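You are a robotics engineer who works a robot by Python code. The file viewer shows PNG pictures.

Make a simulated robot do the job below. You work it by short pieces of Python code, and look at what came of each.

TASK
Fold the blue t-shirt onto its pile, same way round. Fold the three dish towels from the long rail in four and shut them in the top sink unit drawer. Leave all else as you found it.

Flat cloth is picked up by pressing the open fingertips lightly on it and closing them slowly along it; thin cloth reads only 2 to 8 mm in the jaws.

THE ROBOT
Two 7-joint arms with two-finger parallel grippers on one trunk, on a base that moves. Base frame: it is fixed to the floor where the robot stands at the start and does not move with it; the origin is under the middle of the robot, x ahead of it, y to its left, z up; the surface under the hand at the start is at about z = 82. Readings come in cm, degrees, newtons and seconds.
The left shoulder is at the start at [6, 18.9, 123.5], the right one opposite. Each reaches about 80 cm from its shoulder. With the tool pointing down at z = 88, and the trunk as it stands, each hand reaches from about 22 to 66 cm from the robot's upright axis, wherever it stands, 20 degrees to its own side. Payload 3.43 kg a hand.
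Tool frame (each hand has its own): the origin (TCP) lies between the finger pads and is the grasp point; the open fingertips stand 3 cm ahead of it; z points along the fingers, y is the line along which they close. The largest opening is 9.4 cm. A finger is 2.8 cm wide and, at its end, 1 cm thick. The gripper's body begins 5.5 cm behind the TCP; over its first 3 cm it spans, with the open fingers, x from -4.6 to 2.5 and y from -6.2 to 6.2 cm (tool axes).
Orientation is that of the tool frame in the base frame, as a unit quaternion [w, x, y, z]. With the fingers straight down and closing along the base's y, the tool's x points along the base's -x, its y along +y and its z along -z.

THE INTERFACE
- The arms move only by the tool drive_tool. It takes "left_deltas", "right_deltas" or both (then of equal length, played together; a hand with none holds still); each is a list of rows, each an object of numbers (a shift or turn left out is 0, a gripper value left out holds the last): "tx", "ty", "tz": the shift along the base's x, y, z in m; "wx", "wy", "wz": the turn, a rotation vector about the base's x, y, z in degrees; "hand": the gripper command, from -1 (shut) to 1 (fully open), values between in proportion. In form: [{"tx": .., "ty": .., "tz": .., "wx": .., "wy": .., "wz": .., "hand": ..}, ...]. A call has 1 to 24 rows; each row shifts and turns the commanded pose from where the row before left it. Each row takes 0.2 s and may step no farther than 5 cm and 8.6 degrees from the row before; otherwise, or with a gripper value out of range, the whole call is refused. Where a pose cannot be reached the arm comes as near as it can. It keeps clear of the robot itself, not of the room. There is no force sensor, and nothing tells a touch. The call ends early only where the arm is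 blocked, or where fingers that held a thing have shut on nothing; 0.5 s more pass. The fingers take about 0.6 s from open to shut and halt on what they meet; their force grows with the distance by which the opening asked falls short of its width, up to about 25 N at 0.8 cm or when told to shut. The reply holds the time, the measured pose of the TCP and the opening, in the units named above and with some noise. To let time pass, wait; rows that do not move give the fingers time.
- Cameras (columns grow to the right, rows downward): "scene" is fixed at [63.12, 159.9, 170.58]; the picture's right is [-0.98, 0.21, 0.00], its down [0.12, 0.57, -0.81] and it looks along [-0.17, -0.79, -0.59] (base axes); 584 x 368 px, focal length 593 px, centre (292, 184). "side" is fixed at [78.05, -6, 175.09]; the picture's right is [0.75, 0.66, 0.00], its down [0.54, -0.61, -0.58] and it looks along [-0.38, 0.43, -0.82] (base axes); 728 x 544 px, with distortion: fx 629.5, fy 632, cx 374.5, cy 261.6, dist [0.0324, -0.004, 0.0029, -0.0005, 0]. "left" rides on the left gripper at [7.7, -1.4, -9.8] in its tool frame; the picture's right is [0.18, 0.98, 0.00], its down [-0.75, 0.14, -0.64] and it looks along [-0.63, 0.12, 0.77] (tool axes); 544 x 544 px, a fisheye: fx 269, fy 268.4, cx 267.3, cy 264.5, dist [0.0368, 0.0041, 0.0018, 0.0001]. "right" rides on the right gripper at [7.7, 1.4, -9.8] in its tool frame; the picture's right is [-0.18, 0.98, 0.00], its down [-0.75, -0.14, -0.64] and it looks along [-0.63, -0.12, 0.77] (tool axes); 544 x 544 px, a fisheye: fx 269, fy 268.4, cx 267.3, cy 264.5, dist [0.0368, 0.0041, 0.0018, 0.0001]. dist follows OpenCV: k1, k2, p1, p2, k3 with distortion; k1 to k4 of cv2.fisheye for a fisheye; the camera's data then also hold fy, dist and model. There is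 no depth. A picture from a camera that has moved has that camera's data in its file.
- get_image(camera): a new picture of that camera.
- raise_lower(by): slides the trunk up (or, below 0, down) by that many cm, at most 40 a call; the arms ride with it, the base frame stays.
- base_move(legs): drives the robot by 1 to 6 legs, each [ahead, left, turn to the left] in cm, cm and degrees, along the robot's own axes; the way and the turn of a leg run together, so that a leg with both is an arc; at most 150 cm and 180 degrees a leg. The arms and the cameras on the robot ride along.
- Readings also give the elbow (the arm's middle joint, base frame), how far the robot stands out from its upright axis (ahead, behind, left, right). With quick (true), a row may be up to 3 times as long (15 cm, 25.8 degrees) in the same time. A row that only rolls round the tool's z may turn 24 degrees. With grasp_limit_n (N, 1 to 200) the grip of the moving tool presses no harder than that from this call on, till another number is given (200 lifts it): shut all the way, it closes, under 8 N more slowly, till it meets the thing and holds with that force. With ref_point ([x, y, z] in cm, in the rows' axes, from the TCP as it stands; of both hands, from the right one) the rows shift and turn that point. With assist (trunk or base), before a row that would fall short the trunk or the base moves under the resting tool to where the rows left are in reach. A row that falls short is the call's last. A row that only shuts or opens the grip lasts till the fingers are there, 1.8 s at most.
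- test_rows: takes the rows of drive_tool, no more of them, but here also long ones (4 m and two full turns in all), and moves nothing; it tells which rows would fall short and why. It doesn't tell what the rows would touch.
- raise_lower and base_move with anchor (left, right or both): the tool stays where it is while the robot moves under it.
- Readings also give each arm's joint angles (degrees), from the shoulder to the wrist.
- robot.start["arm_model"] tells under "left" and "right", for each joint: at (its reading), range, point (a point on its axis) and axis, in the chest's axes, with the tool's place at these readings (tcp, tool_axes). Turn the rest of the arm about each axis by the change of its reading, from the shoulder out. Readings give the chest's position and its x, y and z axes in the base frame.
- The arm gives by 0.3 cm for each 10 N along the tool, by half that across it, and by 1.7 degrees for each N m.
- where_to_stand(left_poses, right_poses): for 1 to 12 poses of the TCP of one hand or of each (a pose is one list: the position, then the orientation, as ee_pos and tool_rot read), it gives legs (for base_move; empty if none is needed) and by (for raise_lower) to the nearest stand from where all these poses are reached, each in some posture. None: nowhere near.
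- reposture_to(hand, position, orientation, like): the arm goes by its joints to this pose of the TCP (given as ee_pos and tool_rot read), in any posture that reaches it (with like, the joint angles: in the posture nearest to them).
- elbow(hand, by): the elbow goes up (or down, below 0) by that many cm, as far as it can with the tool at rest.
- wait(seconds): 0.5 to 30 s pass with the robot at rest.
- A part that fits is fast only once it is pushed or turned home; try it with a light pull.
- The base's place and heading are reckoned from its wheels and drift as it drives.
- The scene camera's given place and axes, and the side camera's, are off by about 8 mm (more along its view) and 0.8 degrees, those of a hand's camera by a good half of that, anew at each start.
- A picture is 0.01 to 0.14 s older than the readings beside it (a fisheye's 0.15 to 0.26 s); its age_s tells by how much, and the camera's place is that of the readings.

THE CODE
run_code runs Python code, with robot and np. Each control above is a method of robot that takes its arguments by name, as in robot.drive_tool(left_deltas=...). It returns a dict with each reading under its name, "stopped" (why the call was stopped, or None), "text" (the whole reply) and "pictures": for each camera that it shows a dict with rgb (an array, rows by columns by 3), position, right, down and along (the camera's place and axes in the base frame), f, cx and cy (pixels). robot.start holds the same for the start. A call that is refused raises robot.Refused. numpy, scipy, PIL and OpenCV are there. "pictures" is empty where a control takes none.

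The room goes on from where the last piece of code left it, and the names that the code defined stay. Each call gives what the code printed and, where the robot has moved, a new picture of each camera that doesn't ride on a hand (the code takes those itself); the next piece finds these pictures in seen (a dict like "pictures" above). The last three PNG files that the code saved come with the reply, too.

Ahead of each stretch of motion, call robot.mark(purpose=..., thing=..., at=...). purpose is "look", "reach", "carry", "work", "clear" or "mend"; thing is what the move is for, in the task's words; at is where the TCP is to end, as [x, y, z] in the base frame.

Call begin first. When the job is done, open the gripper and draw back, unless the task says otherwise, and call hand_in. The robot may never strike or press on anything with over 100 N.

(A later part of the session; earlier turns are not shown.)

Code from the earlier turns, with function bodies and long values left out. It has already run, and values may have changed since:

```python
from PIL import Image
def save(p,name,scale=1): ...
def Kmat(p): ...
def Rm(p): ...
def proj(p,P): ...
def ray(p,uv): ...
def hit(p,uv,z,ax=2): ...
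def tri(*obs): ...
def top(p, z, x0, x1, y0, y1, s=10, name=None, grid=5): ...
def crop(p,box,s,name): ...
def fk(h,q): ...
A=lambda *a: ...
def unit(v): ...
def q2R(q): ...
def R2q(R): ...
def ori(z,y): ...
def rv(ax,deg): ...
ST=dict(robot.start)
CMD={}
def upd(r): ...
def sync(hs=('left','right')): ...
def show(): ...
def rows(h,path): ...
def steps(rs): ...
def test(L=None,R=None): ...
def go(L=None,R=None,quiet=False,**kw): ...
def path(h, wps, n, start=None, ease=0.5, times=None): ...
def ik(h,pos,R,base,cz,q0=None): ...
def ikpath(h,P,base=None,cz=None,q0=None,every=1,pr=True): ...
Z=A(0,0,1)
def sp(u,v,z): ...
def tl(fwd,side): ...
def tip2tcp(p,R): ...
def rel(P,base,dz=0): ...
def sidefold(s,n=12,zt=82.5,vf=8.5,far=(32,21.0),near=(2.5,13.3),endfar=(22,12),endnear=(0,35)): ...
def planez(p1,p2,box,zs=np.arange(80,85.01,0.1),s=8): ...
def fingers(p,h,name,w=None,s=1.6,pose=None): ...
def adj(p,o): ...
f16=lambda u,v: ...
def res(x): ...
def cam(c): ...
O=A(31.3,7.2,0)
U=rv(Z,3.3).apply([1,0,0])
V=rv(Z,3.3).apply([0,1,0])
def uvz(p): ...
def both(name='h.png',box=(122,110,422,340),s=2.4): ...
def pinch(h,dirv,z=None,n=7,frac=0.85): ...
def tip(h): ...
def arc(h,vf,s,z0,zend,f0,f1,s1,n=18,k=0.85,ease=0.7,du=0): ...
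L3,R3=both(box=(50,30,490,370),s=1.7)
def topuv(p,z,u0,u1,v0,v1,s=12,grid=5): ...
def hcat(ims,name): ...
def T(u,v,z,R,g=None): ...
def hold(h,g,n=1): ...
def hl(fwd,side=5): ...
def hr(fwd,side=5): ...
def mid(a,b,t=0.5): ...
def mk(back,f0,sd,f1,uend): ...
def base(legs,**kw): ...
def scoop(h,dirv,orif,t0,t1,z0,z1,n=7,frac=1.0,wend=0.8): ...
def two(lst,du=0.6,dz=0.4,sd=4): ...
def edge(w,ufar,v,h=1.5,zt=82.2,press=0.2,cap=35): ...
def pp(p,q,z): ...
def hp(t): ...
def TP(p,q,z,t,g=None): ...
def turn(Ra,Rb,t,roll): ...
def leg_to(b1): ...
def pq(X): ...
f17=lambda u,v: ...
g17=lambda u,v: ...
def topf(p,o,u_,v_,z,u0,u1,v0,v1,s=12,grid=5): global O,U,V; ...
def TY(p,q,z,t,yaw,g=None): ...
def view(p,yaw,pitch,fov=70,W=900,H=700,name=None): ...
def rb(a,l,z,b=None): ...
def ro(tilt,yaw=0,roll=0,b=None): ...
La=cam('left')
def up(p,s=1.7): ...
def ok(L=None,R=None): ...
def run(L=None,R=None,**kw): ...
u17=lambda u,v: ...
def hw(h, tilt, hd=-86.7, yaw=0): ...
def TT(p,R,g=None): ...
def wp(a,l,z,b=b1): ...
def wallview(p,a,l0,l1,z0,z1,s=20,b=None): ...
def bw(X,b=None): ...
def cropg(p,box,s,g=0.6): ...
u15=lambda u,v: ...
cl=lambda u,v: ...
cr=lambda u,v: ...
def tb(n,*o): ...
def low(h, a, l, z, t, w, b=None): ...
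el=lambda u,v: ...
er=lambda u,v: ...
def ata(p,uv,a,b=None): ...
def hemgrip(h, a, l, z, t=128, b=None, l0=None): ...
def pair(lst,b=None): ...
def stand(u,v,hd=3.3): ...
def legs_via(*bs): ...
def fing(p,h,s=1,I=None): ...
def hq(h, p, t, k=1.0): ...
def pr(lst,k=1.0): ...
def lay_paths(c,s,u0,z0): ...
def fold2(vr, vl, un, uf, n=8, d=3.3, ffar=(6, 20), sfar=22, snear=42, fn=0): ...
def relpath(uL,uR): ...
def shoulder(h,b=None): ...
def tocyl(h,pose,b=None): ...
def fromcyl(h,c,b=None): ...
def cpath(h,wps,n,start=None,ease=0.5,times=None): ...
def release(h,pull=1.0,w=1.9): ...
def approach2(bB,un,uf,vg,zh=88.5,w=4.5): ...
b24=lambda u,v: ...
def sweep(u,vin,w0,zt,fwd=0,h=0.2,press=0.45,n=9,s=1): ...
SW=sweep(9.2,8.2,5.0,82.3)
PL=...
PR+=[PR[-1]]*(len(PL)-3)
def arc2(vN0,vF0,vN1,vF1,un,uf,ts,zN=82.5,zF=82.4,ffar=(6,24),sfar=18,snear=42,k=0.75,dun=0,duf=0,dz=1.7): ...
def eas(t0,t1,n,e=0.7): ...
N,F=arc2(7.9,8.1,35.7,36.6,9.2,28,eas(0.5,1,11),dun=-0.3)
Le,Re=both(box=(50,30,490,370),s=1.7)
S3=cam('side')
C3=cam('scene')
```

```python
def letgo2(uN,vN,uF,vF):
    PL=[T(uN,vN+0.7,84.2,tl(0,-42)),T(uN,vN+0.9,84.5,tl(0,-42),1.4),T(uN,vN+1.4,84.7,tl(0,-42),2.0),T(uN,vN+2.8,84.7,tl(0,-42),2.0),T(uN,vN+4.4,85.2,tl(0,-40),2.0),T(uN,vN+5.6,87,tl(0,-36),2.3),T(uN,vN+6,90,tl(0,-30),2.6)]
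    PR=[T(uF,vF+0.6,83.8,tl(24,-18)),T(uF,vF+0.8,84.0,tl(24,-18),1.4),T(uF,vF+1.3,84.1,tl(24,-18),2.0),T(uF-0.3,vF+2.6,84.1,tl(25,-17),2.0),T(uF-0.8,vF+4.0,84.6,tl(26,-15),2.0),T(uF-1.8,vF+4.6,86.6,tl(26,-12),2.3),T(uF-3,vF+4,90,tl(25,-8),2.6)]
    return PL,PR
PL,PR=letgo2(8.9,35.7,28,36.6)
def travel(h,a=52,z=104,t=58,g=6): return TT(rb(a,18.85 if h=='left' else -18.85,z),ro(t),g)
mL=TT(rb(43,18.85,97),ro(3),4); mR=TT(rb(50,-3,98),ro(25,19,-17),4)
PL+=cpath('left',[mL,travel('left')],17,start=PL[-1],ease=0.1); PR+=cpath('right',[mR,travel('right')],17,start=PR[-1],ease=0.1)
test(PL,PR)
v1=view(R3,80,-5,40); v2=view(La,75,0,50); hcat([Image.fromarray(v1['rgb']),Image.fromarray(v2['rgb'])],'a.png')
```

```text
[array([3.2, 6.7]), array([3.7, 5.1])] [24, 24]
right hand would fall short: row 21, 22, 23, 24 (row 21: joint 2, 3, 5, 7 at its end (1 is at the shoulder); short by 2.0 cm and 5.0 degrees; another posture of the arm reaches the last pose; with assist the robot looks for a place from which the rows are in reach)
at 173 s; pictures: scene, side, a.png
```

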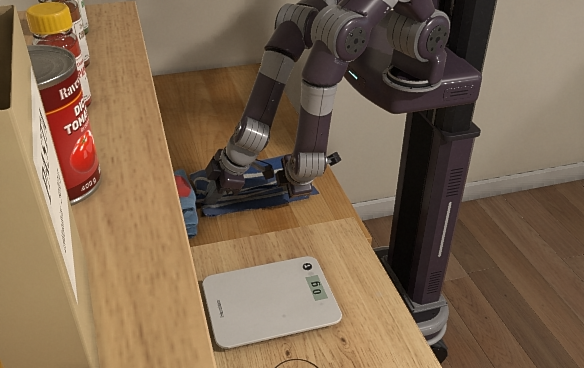

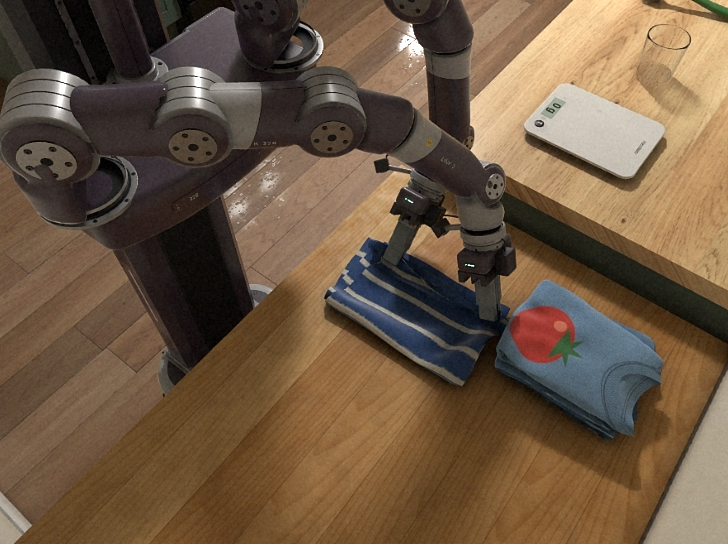

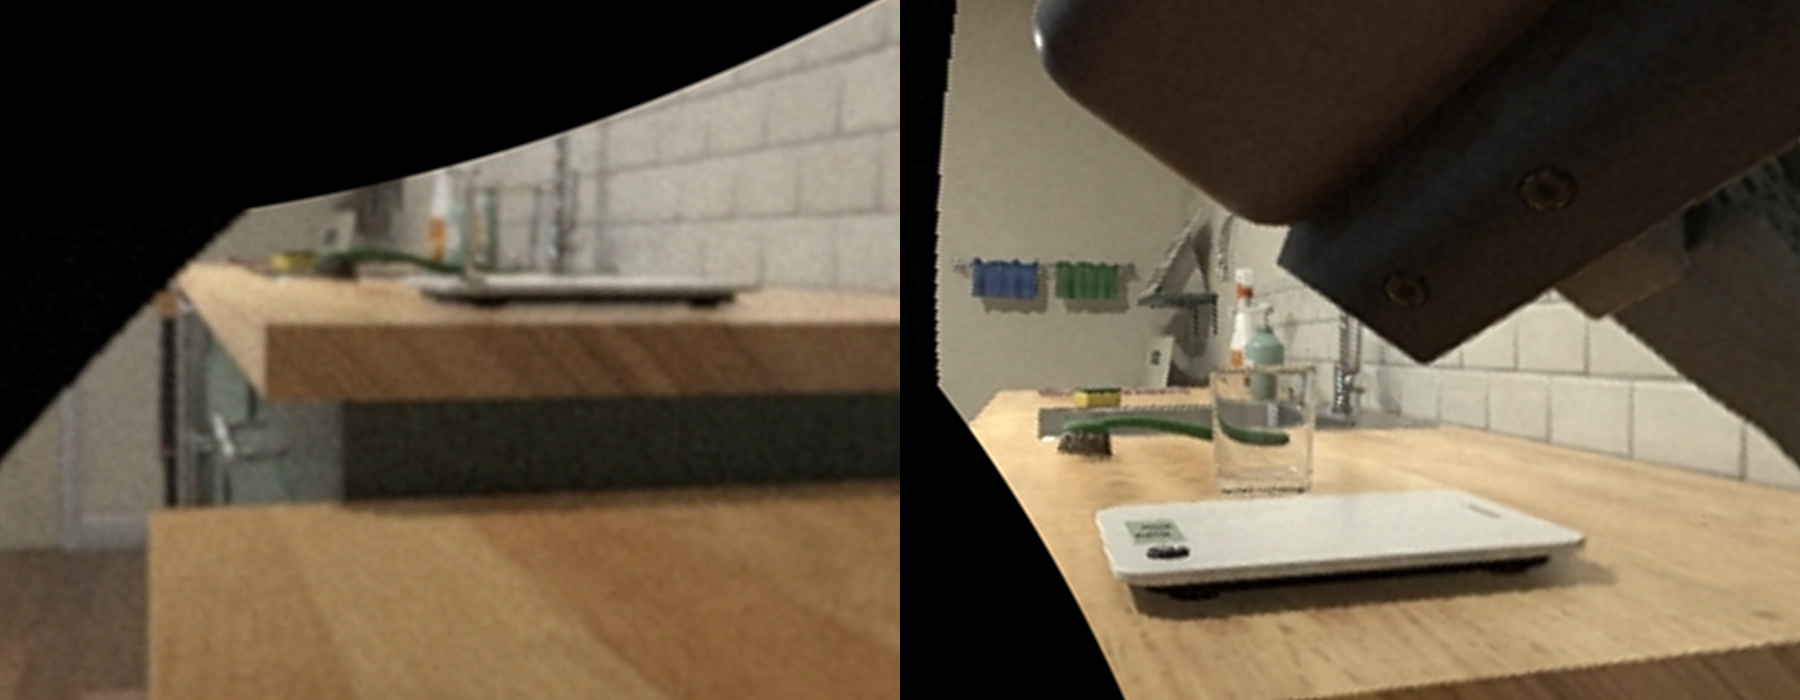

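```python
PL,PR=letgo2(8.9,35.7,28,36.6)
PL+=cpath('left',[travel('left',50,103,14)],14,start=PL[-1],ease=0.1); PR+=cpath('right',[travel('right',50,103,14)],14,start=PR[-1],ease=0.1)
robot.mark(purpose='clear',thing='blue striped dish towel',at=PL[-1][0].tolist())
run(PL,PR); S3=cam('side'); C3=cam('scene'); Le=cam('left')
hcat([topuv(p,82.6,-2,38,15,50,14) for p in (S3,C3,Le)],'a.png')
hcat([cropg(S3,(310,220,520,400),4,0.7),cropg(C3,(185,140,330,230),5.5,0.7)],'b.png')
```

```text
left [ 53.56  50.22 105.91] err [-0.02  0.11 -0.  ] 0.3° z [ 0.25  0.01 -0.97] y [-0.05  1.   -0.  ] w 6.12 q [0.0, 9.8, 47.6, 83.2, 0.6, 25.1, -0.7]
right [ 55.49  12.58 106.02] err [0.01 0.12 0.11] 0.0° z [ 0.24  0.01 -0.97] y [-0.05  1.   -0.  ] w 6.05 q [0.0, 35.3, -1.2, 115.2, -0.3, 16.6, 0.5]
base [5.33, 28.8, 2.9] chest z 123.31 t 177.7 stopped None
at 178 s; pictures: scene, side, a.png, b.png
```

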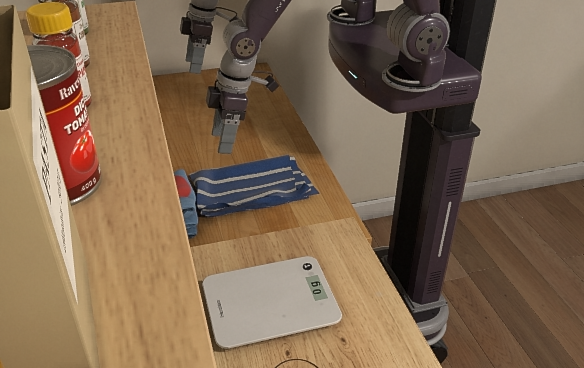

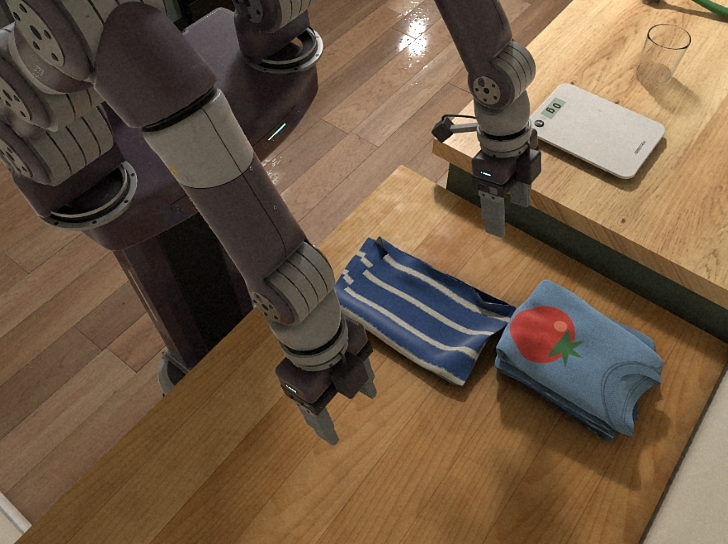

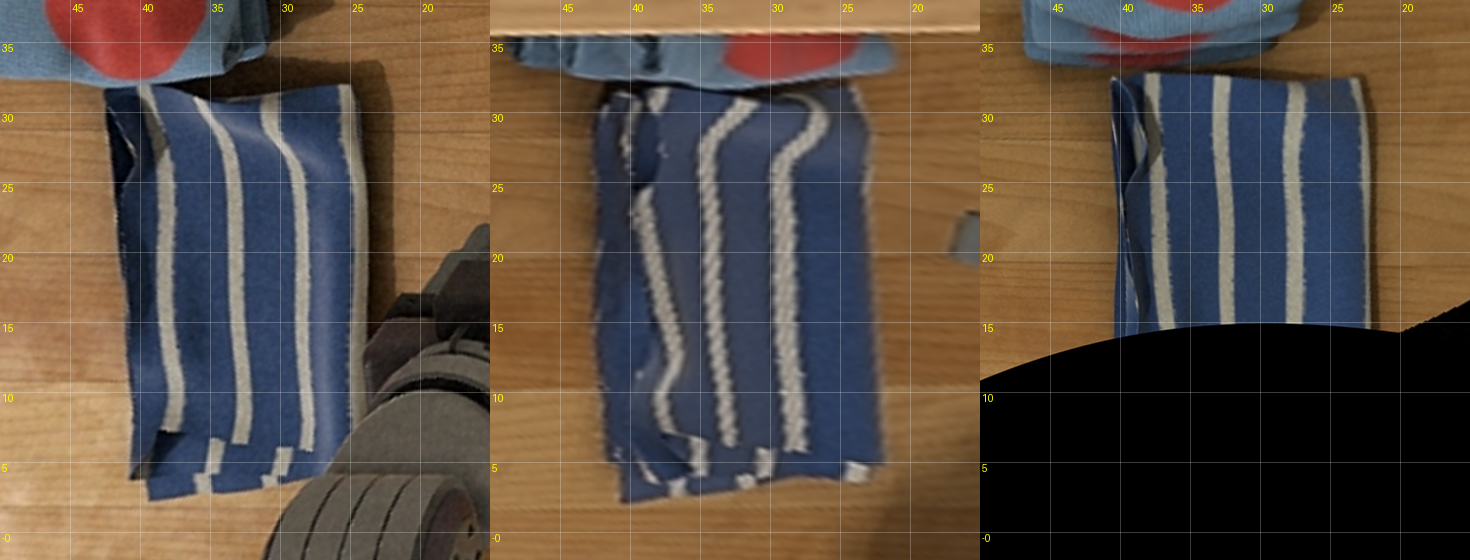

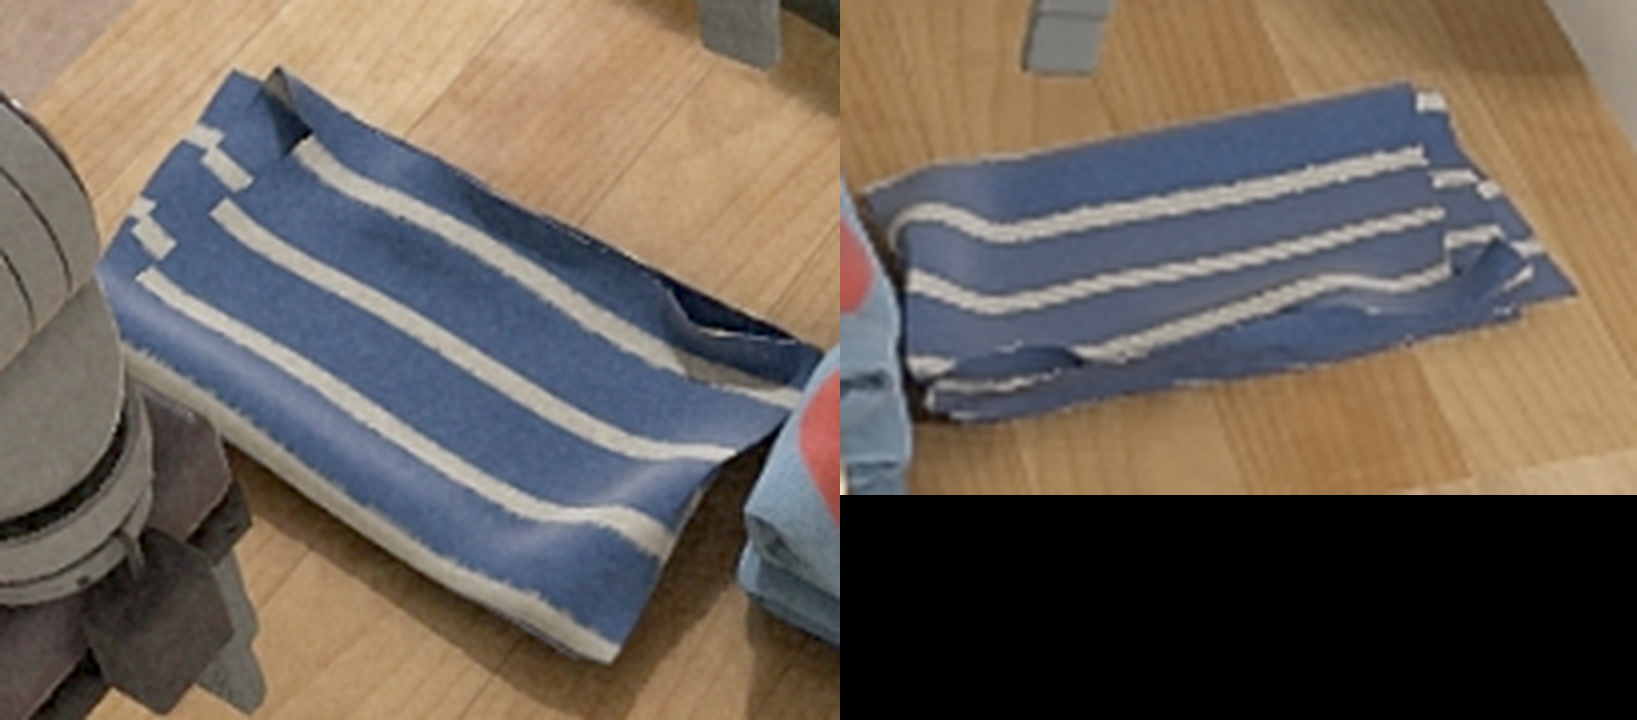

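```python
print('worktop corner',uvz(tri((S3,(433,139)),(C3,(354,217)))[0]))
bD=stand(-68,92,3.3); lg=legs_via(stand(-38,26,3.3),bD); print(lg)
robot.mark(purpose='reach',thing='top sink unit drawer',at=rb(50,0,106,bD).tolist())
base(lg)
La2=cam('left'); Ra2=cam('right'); up(La2).save('L.png'); up(Ra2).save('R.png')
```

```text
worktop corner [ 1.27 60.82 90.5 ]
[[-13.326657523421643, 2.8943838709246514, 0.4000000000000057], [-30.000000000000004, 66.0, 0.0]]
left [  6.   117.06 105.91] err [0. 0. 0.] 0.0° z [ 0.25  0.01 -0.97] y [-0.07  1.   -0.  ] w 6.12 q [0.0, 10.0, 47.6, 83.0, 0.6, 25.2, -0.8]
right [  8.49  79.42 106.02] err [0. 0. 0.] 0.0° z [ 0.24  0.01 -0.97] y [-0.07  1.   -0.  ] w 6.05 q [0.0, 35.5, -1.2, 115.0, -0.4, 16.6, 0.6]
base [-41.68, 94.59, 3.9] chest z 123.29 t 182.4 stopped None
at 182 s; pictures: scene, side, L.png, R.png
```

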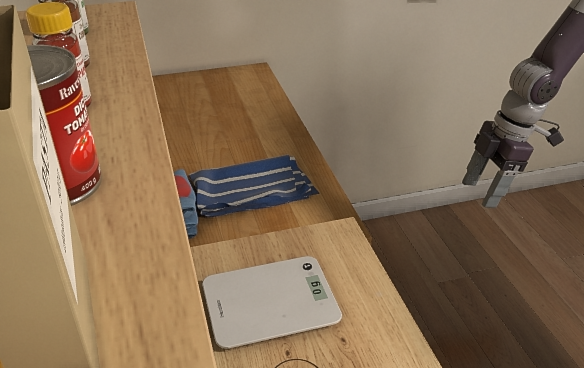

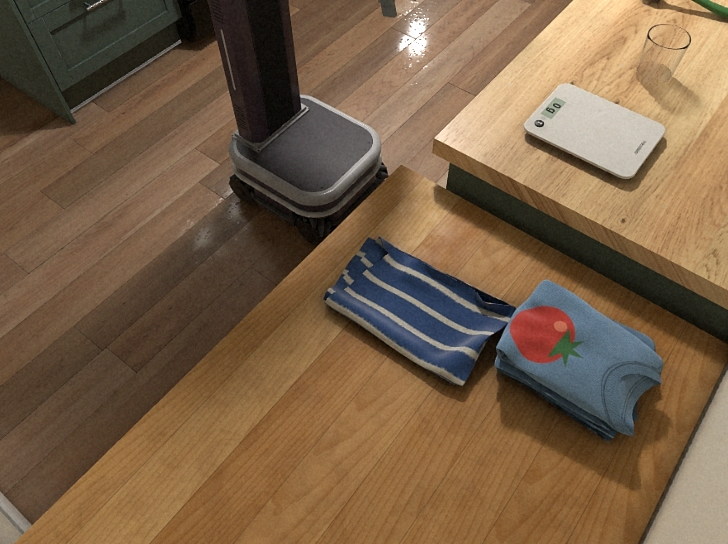

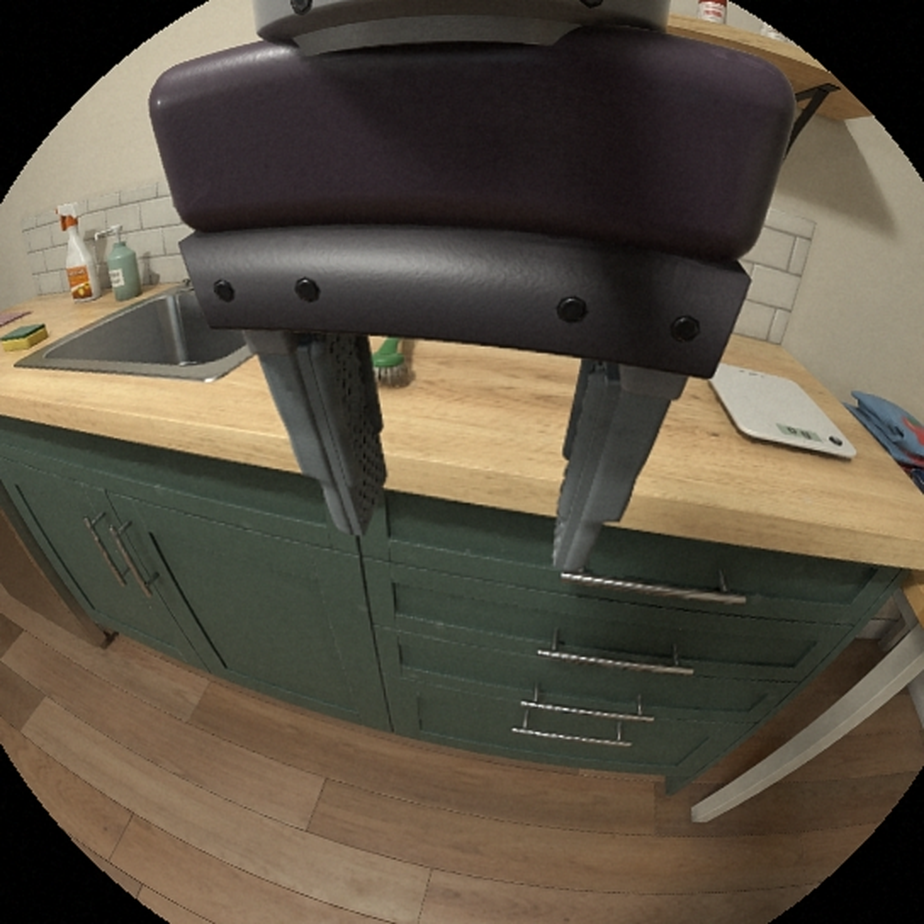

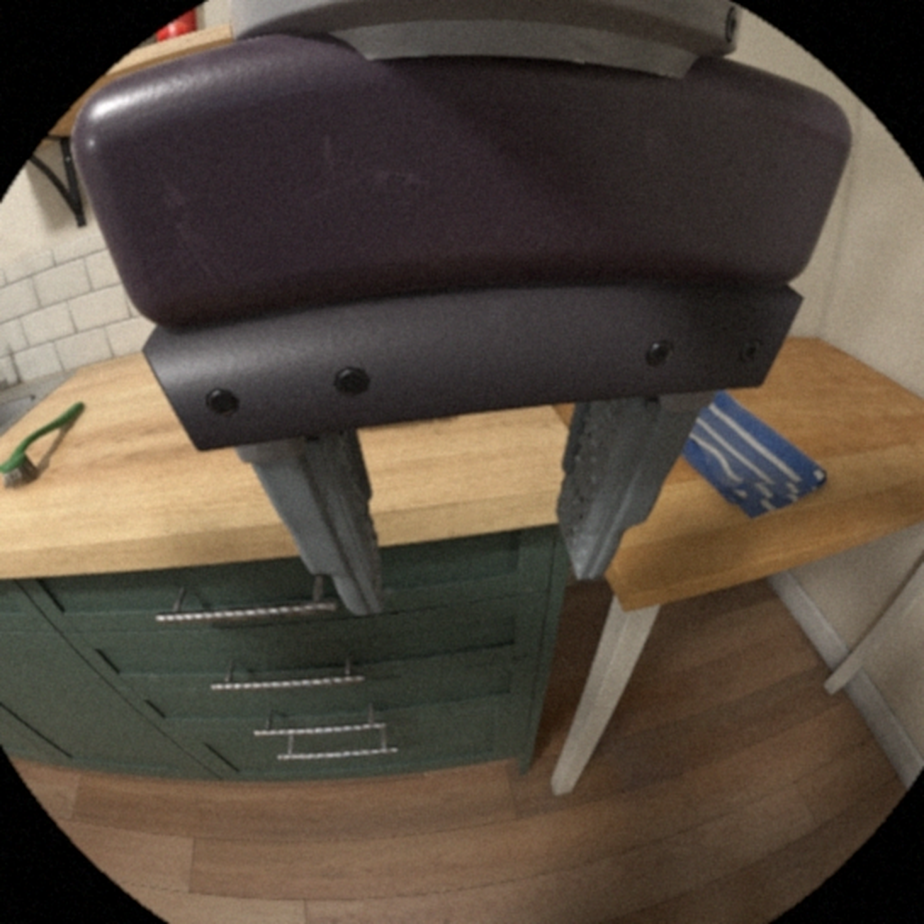

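```python
def tu(n,*o):
    X,e=tri(*o); print(n,uvz(X).round(1),e); return X
hA=tu('handle L',(La2,u17(562,575)),(Ra2,u17(157,618))); hB=tu('handle R',(La2,u17(745,599)),(Ra2,u17(335,606)))
tu('post R foot',(La2,u17(722,571)),(Ra2,u17(320,578)))
tu('h2 L',(La2,u17(538,653)),(Ra2,u17(212,687))); tu('h2 R',(La2,u17(693,671)),(Ra2,u17(363,679)))
tu('front BL',(La2,u17(361,556)),(Ra2,u17(58,632)))
tu('leg foot',(La2,u17(698,821)),(Ra2,u17(558,795)))
bU=A(O[0],O[1],3.3)
hcat([wallview(La2,4.2,55,125,55,95,12,b=bU),wallview(Ra2,4.2,55,125,55,95,12,b=bU)],'a.png')
print(fing(cam('scene'),'right'))
```

```text
handle L [  0.5 104.   80.3] [0.37, 0.37]
handle R [ 0.4 84.5 80.1] [0.44, 0.44]
post R foot [ 4.3 86.2 80. ] [0.38, 0.38]
h2 L [  0.4 104.1  66.4] [0.36, 0.36]
h2 R [ 0.1 84.7 66.5] [0.45, 0.45]
front BL [  4.3 126.3  73.6] [0.35, 0.35]
leg foot [-3.8 55.7  6.8] [0.54, 0.54]
[[469.1 178.7]
 [491.  203.1]
 [458.1 178.2]
 [479.7 202.7]]
at 182 s; pictures: a.png
```

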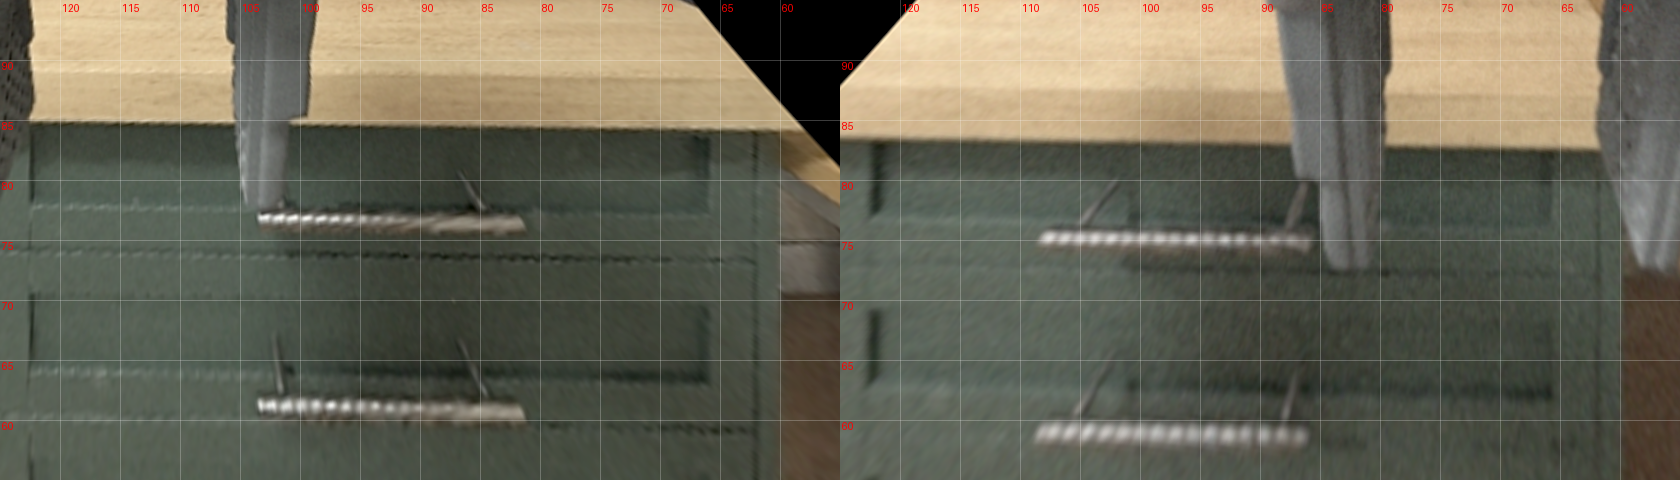

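```python
def hori(az,t):
    z=rv(Z,3.3+az).apply([np.sin(np.radians(t)),0,-np.cos(np.radians(t))]); y=np.cross(z,V)
    if y[2]<0: y=-y
    return ori(z,y)
RH=hori(-12,62); zH=RH.as_matrix()[:,2]; bar=sp(0.4,96.5,80.3)
gH=(bar-1.2*zH,RH,None); pre=(bar-9*zH,RH,4.0)
print(tocyl('left',pre),tocyl('left',gH))
m=fromcyl('left',A(-4,44,112,38,0,-40))
PL=cpath('left',[(*m,5),pre],18,ease=0.25)
PULL=[(gH[0]-U*d,RH,None) for d in (0,8,16,24,30,36)]
test(PL+PULL); ikpath('left',PL[2::3]+PULL);
```

```text
[-13.4   38.1   94.15  62.     0.71 -83.93] [-13.28  44.98  90.49  62.     0.6  -83.98]
[array([8. , 7.3])] [24]
every row is in reach
l 0 [ 11.1 116.7 103. ] q [ -0.  20.  48.  74.   1.  17. -13.] e 0.00 elb [-16. 115. 141.] wr [  4. 116. 122.]
l 1 [ 16.1 115.5  99.4] q [ -2.  30.  48.  65.   2.   7. -27.] e 0.00 elb [-13. 115. 137.] wr [  6. 115. 117.]
l 2 [ 19.8 113.3  95.3] q [ -4.  41.  49.  57.  -0.  -6. -42.] e 0.00 elb [-11. 114. 132.] wr [  7. 113. 111.]
l 3 [ 21.1 110.3  91. ] q [ -7.  51.  51.  50.   1. -21. -60.] e 0.00 elb [-10. 112. 127.] wr [  6. 111. 105.]
l 4 [ 20.3 107.2  87.5] q [-11.  59.  53.  45.   1. -33. -74.] e 0.00 elb [-10. 111. 122.] wr [  3. 109.  99.]
l 5 [ 18.3 104.8  84.5] q [-13.  66.  55.  41.   1. -44. -85.] e 0.00 elb [-11. 109. 119.] wr [  0. 107.  94.]
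l 6 [ 25.1 103.7  80.9] q [-13.  92.  30.  26.   1. -29. -85.] e 0.00 elb [-10. 109. 111.] wr [  7. 106.  90.]
l 7 [ 17.1 103.3  80.9] q [-16.  76.  48.  41.   4. -46. -85.] e 0.00 elb [-11. 108. 116.] wr [ -1. 106.  90.]
l 8 [  9.1 102.8  80.9] q [-20.  66.  61.  51.   8. -60. -85.] e 0.00 elb [-13. 107. 117.] wr [ -9. 106.  90.]
l 9 [  1.1 102.3  80.9] q [-27.  62.  70.  58.  13. -72. -82.] e 0.00 elb [-16. 105. 118.] wr [-17. 105.  90.]
l 10 [ -4.9 102.   80.9] q [-36.  60.  76.  62.  21. -79. -77.] e 0.00 elb [-18. 102. 117.] wr [-23. 105.  90.]
l 11 [-10.8 101.7  80.9] q [-52.  61.  81.  63.  34. -82. -68.] e 0.00 elb [-23.  98. 116.] wr [-29. 104.  90.]
at 182 s; pictures: scene, side
```

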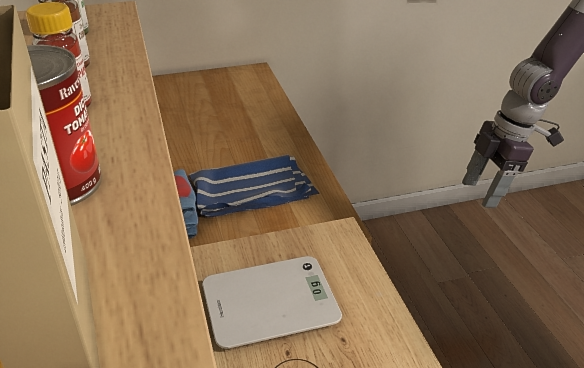

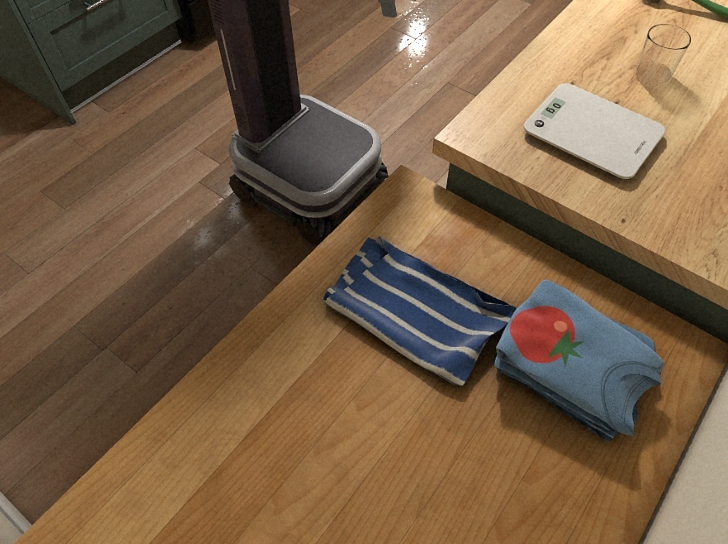

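```python
m=fromcyl('left',A(-4,40.5,113,36,0,-38))
PL=cpath('left',[(*m,5),pre],17,ease=0.25)
print([round(uvz(p+3*R.as_matrix()[:,2])[0],1) for p,R,g in PL])
robot.mark(purpose='reach',thing='top sink unit drawer',at=gH[0].tolist())
run(PL); Lh=cam('left'); Rh=cam('right'); save(Lh,'L.png',1.7)
```

```text
[np.float64(-16.9), np.float64(-15.7), np.float64(-14.3), np.float64(-13.0), np.float64(-11.6), np.float64(-10.2), np.float64(-8.9), np.float64(-7.8), np.float64(-6.7), np.float64(-5.9), np.float64(-5.3), np.float64(-4.9), np.float64(-4.6), np.float64(-4.5), np.float64(-4.5), np.float64(-4.6), np.float64(-4.8)]
NOT OK [[2.  7.8]] left hand would fall short: row 11, 14, 17 (row 11: joint 3 at its end (1 is at the shoulder); short by 1.9 cm and 7.0 degrees; another posture of the arm reaches the last pose; with assist the robot looks for a place from which the rows are in reach)
Traceback (most recent call last):
  File "code89", line 6, in <module>
    run(PL); Lh=cam('left'); Rh=cam('right'); save(Lh,'L.png',1.7)
    ~~~^^^^
  File "code51", line 11, in run
    if not ok(L,R): raise RuntimeError('path not ok')
                    ^^^^^^^^^^^^^^^^^^^^^^^^^^^^^^^^^
RuntimeError: path not ok
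at 182 s; pictures: scene, side
```

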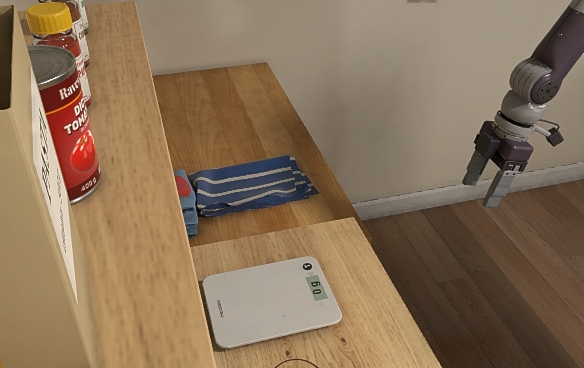

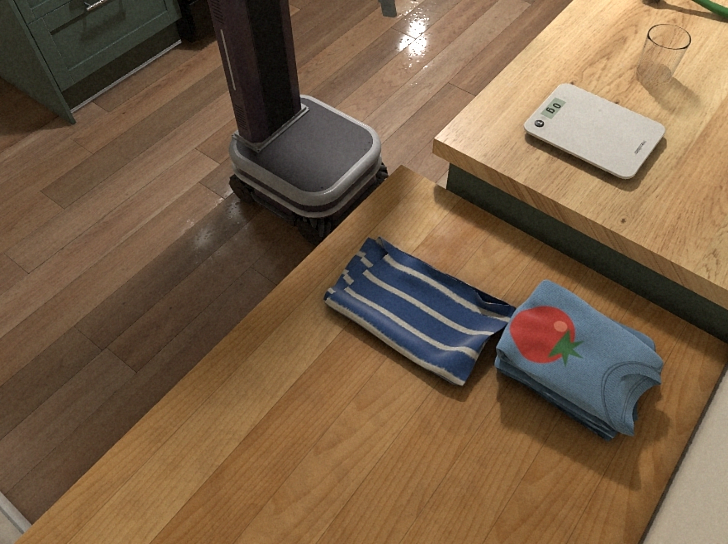

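```python
import itertools
def okq(L=None,R=None):
    kw={}
    if L: kw['left_deltas']=rows('left',L)
    if R: kw['right_deltas']=rows('right',R)
    if not all(a<=5 and b<=8.6 for a,b in [steps(v) for v in kw.values()]): return False
    return 'every row is in reach' in robot.test_rows(**kw)['text']
found=None
for r,z,t,n in itertools.product((42,43,41,44),(115,118,112),(36,42,30),(18,17)):
    m=fromcyl('left',A(-4,r,z,t,0,-38)); PL=cpath('left',[(*m,5),pre],n,ease=0.25)
    low_=[uvz(p+3*R.as_matrix()[:,2]) for p,R,g in PL]
    if max([q[0] for q in low_ if q[2]<95])>-3.5: continue
    if okq(PL): found=(r,z,t,n); break
print(found)
if found:
    robot.mark(purpose='reach',thing='top sink unit drawer',at=gH[0].tolist())
    run(PL); Lh=cam('left'); Rh=cam('right'); save(Lh,'L.png',1.7)
```

```text
(42, 112, 36, 17)
left [ 18.35 104.56  84.49] err [ 0.06 -0.21 -0.04] 0.3° z [ 0.87 -0.14 -0.47] y [0.47 0.03 0.88] w 3.91 q [-14.0, 62.1, 74.0, 17.4, 1.9, -35.8, -85.3]
right [  8.53  79.2  106.01] err [ 0.04 -0.22 -0.01] 0.2° z [ 0.24  0.02 -0.97] y [-0.07  1.   -0.  ] w 6.05 q [0.0, 37.0, -4.9, 117.3, -0.4, 16.5, 0.6]
base [-41.54, 94.79, 4.3] chest z 123.19 t 186.9 stopped None
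at 187 s; pictures: scene, side, L.png
```

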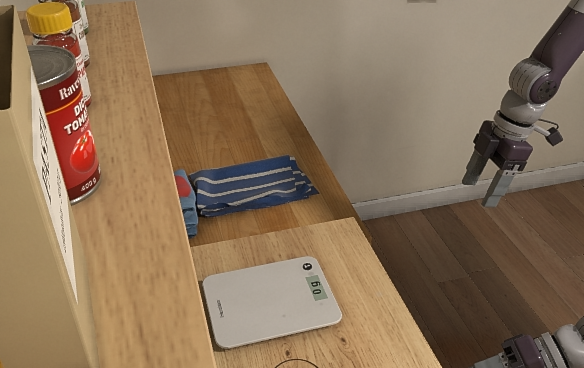

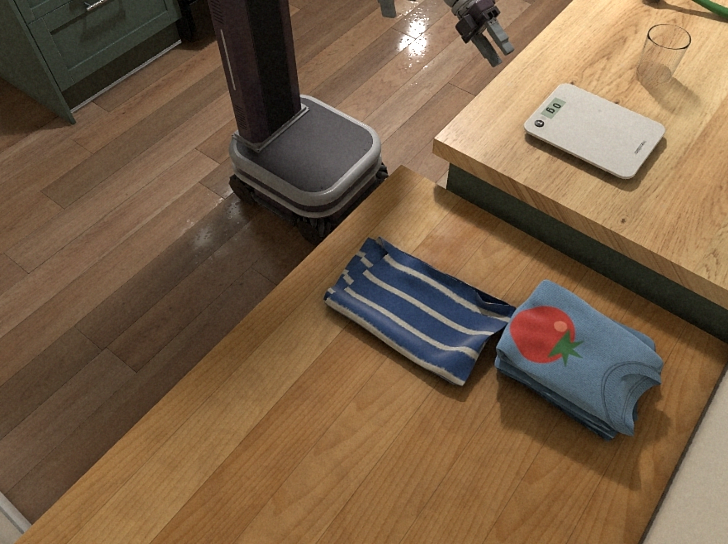

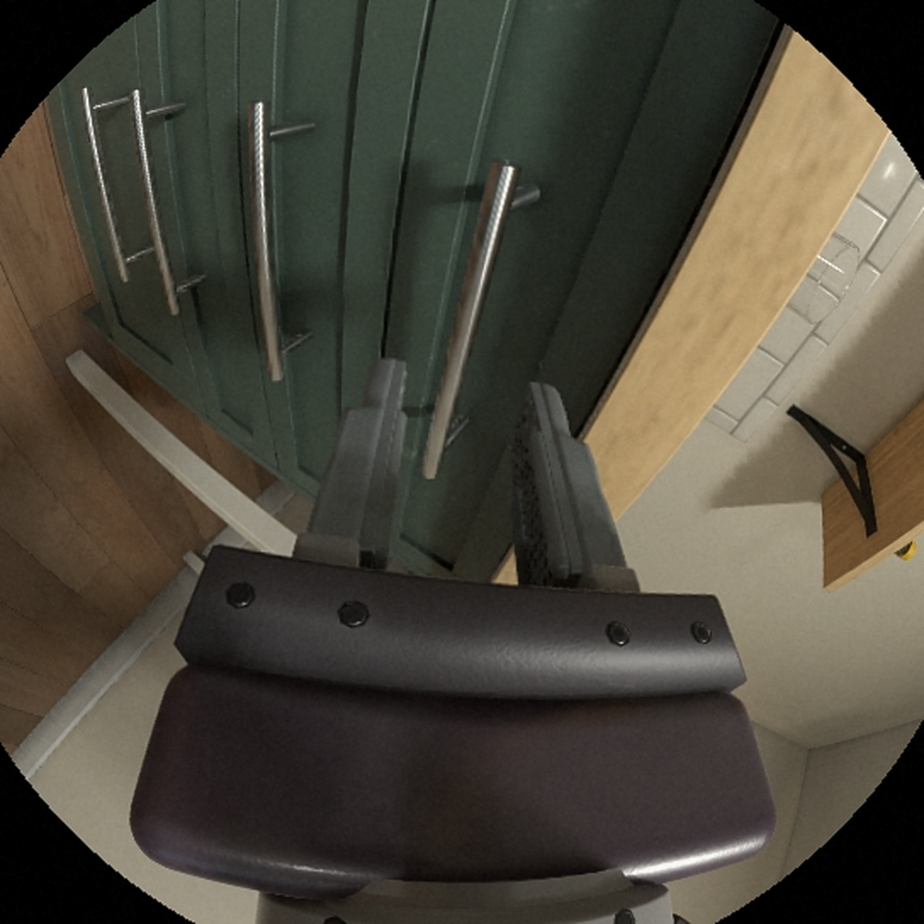

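```python
hA=tu('handle L',(La2,u17(562,575)),(Lh,g17(507,165))); hB=tu('handle R',(La2,u17(745,599)),(Lh,g17(429,477)))
tu('handle L',(Ra2,u17(157,618)),(Lh,g17(507,165))); tu('handle R',(Ra2,u17(335,606)),(Lh,g17(429,477)))
tu('h2 L',(La2,u17(538,653)),(Lh,g17(260,102)))
P,R=A(ST['left_ee_pos']),q2R(ST['left_tool_rot'])
print([R.inv().apply(X-P).round(2) for X in(hA,hB,bar)])
```

```text
handle L [  0.7 103.9  80.5] [0.19, 0.19]
handle R [ 1.1 84.3 80.1] [0.07, 0.07]
handle L [  0.  103.8  80.6] [0.2, 0.2]
handle R [ 0.5 84.6 80. ] [0.46, 0.46]
h2 L [ -2.5 104.7  71.5] [0.02, 0.02]
[array([7.5 , 0.32, 7.7 ]), array([-11.62,   0.15,  11.83]), array([ 0.23, -0.03,  8.9 ])]
at 187 s; pictures: none, as the robot has not moved
```

```python
p,R=CMD['left']; g=p+R.apply([0,0.22,7.7])
PL=path('left',[(g,R,3.0)],8,ease=0.8); PL+=[(g,R,0)]
robot.mark(purpose='reach',thing='top sink unit drawer',at=g.tolist())
run(PL)
if 0.6<ST['left_gripper_width']<1.8:
    PL=path('left',[(g-U*20,R,None)],14,ease=0.7)
    robot.mark(purpose='work',thing='top sink unit drawer',at=(g-U*36).tolist())
    run(PL)
Lh=cam('left'); Rh=cam('right'); save(Lh,'L.png',1.5); up(Rh).save('R.png')
```

```text
left [ 25.28 103.5   81.24] err [ 0.17 -0.24  0.14] 0.2° z [ 0.87 -0.14 -0.47] y [0.48 0.03 0.88] w 1.16 q [-13.8, 89.3, 39.7, 14.9, 2.0, -26.0, -85.7]
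right [  8.54  79.19 105.99] err [ 0.05 -0.23 -0.03] 0.2° z [ 0.24  0.02 -0.97] y [-0.07  1.   -0.  ] w 6.05 q [0.0, 37.6, -5.9, 117.8, -0.4, 16.3, 0.6]
base [-41.54, 94.79, 4.3] chest z 123.3 t 189.3 stopped None
left [  5.33 102.39  81.11] err [ 0.18 -0.2   0.01] 0.3° z [ 0.87 -0.13 -0.47] y [0.48 0.02 0.88] w 1.16 q [-24.1, 56.5, 83.4, 37.1, 11.9, -58.9, -85.1]
right [  8.54  79.24 106.  ] err [ 0.05 -0.18 -0.02] 0.1° z [ 0.24  0.01 -0.97] y [-0.07  1.   -0.  ] w 6.05 q [0.0, 37.6, -5.9, 117.8, -0.4, 16.3, 0.6]
base [-41.54, 94.8, 4.3] chest z 123.3 t 192.4 stopped None
at 192 s; pictures: scene, side, L.png, R.png
```

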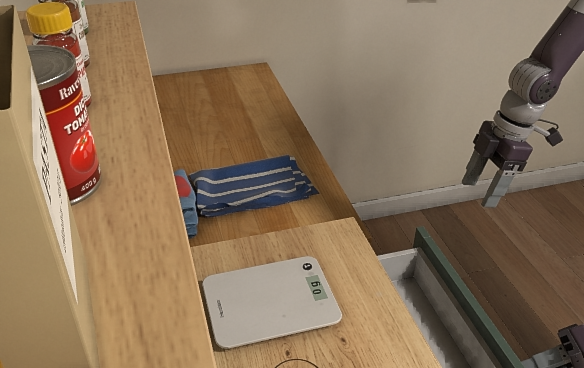

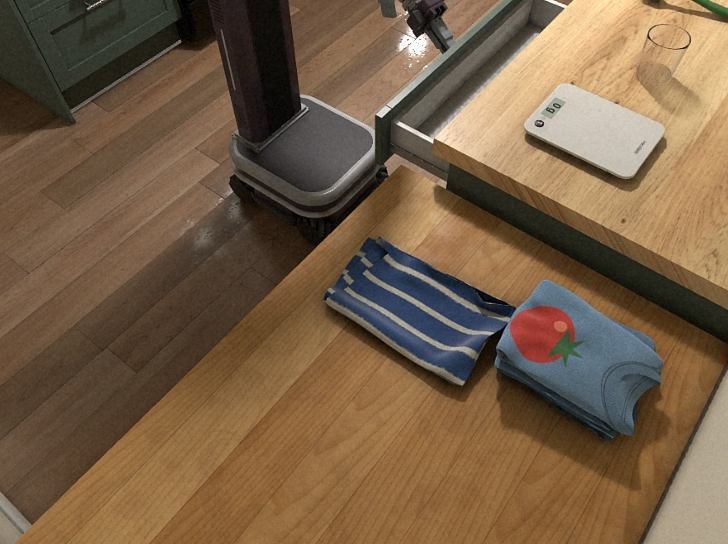

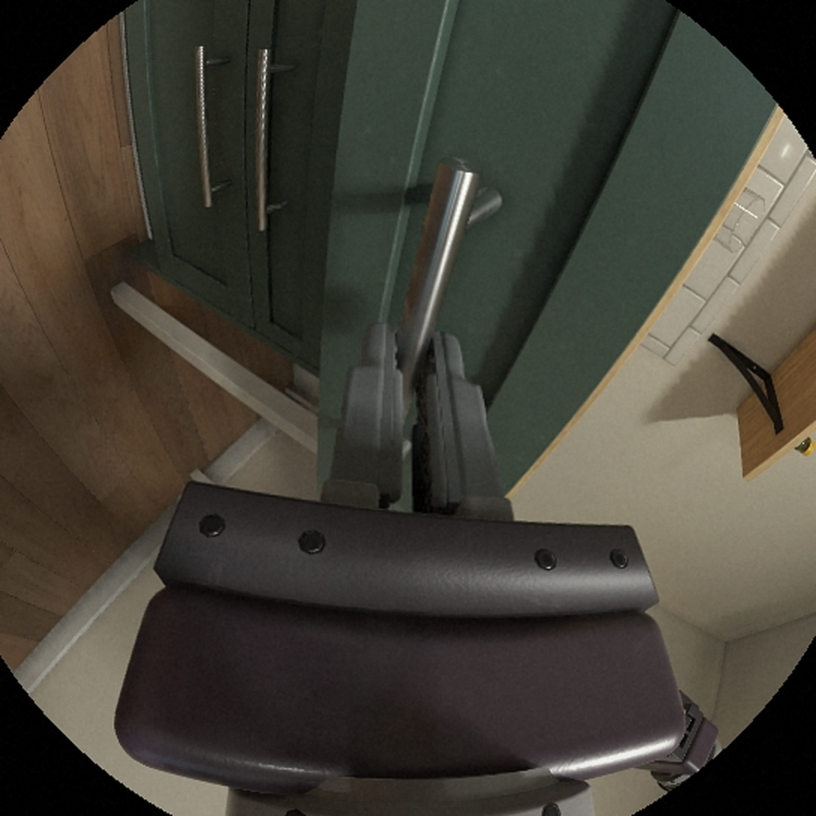

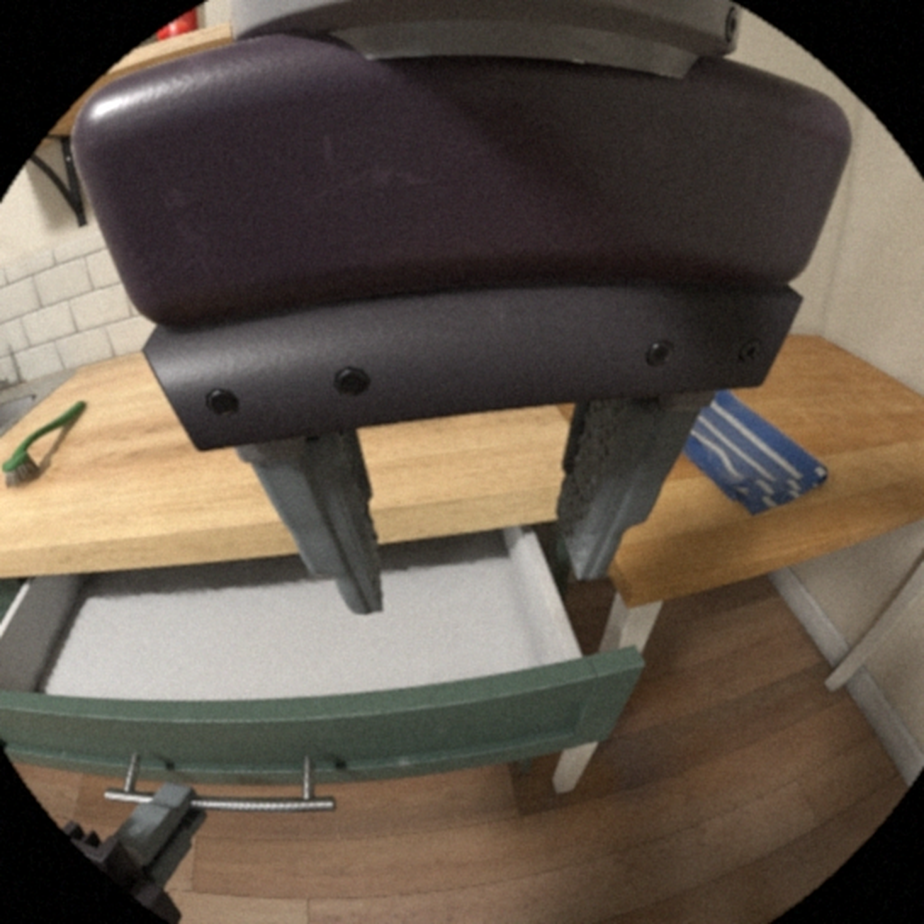

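```python
import inspect
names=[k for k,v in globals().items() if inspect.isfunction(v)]
print(names)
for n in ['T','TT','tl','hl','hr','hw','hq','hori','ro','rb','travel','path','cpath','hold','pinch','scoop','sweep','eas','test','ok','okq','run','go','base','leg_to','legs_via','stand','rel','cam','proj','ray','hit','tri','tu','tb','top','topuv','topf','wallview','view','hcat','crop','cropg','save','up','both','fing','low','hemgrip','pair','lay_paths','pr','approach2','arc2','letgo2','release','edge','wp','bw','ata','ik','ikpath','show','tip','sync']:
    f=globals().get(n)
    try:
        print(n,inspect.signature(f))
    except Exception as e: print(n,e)
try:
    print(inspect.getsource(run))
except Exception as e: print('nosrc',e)
show()
```

```text
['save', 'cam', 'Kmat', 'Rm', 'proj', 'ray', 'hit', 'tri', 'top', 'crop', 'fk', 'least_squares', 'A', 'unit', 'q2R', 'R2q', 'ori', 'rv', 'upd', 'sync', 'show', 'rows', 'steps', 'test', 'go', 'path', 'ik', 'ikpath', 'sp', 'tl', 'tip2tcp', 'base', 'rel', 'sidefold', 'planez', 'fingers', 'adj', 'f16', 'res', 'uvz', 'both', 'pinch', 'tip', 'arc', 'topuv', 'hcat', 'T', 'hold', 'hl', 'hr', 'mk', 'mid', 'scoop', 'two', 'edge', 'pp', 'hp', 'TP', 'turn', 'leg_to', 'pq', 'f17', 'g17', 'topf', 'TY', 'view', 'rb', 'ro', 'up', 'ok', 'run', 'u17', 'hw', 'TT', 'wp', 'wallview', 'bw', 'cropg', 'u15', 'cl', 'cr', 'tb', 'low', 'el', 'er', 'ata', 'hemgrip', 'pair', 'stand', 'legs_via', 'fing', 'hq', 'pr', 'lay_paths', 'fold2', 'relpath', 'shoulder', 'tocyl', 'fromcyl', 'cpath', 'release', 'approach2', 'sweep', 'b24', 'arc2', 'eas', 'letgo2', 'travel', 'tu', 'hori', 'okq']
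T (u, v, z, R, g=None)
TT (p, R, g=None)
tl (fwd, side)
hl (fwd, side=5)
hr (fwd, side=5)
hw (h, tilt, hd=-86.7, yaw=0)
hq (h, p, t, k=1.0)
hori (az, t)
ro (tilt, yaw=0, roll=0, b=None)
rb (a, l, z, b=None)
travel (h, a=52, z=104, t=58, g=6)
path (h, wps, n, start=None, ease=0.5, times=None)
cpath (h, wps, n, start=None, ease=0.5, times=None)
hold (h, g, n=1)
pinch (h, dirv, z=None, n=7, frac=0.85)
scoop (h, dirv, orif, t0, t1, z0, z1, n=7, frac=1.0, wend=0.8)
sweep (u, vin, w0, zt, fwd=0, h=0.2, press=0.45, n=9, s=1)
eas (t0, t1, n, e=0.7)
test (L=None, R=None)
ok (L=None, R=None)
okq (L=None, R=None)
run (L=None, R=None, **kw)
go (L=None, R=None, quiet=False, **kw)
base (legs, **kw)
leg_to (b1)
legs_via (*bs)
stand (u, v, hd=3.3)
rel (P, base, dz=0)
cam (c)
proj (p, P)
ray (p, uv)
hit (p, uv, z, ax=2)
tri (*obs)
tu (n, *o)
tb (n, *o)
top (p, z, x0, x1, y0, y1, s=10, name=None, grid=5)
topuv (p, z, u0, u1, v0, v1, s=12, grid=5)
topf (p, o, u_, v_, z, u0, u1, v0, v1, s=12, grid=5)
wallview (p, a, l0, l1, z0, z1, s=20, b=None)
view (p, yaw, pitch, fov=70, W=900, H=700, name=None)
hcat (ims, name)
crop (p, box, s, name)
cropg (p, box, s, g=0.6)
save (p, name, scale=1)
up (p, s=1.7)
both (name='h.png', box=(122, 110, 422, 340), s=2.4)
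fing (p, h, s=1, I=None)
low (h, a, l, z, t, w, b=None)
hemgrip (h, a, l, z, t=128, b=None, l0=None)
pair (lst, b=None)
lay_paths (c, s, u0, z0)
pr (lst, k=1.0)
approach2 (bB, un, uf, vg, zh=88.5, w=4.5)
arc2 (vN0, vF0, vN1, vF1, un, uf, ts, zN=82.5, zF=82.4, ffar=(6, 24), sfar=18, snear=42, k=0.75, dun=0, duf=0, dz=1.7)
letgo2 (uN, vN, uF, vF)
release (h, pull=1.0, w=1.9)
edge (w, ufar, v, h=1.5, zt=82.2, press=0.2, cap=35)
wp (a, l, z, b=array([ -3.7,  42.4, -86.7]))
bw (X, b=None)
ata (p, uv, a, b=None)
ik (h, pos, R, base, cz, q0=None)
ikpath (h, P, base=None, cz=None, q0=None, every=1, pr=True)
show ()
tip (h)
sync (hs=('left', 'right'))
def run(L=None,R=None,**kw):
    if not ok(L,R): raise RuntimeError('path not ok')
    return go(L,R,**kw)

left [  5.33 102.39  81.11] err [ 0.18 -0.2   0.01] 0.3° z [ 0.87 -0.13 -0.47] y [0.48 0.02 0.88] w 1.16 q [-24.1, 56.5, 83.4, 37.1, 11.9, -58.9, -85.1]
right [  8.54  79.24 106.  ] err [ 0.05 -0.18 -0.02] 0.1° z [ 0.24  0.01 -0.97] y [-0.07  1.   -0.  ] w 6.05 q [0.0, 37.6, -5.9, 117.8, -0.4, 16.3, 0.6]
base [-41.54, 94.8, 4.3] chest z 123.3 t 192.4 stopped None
at 192 s; pictures: none, as the robot has not moved
```

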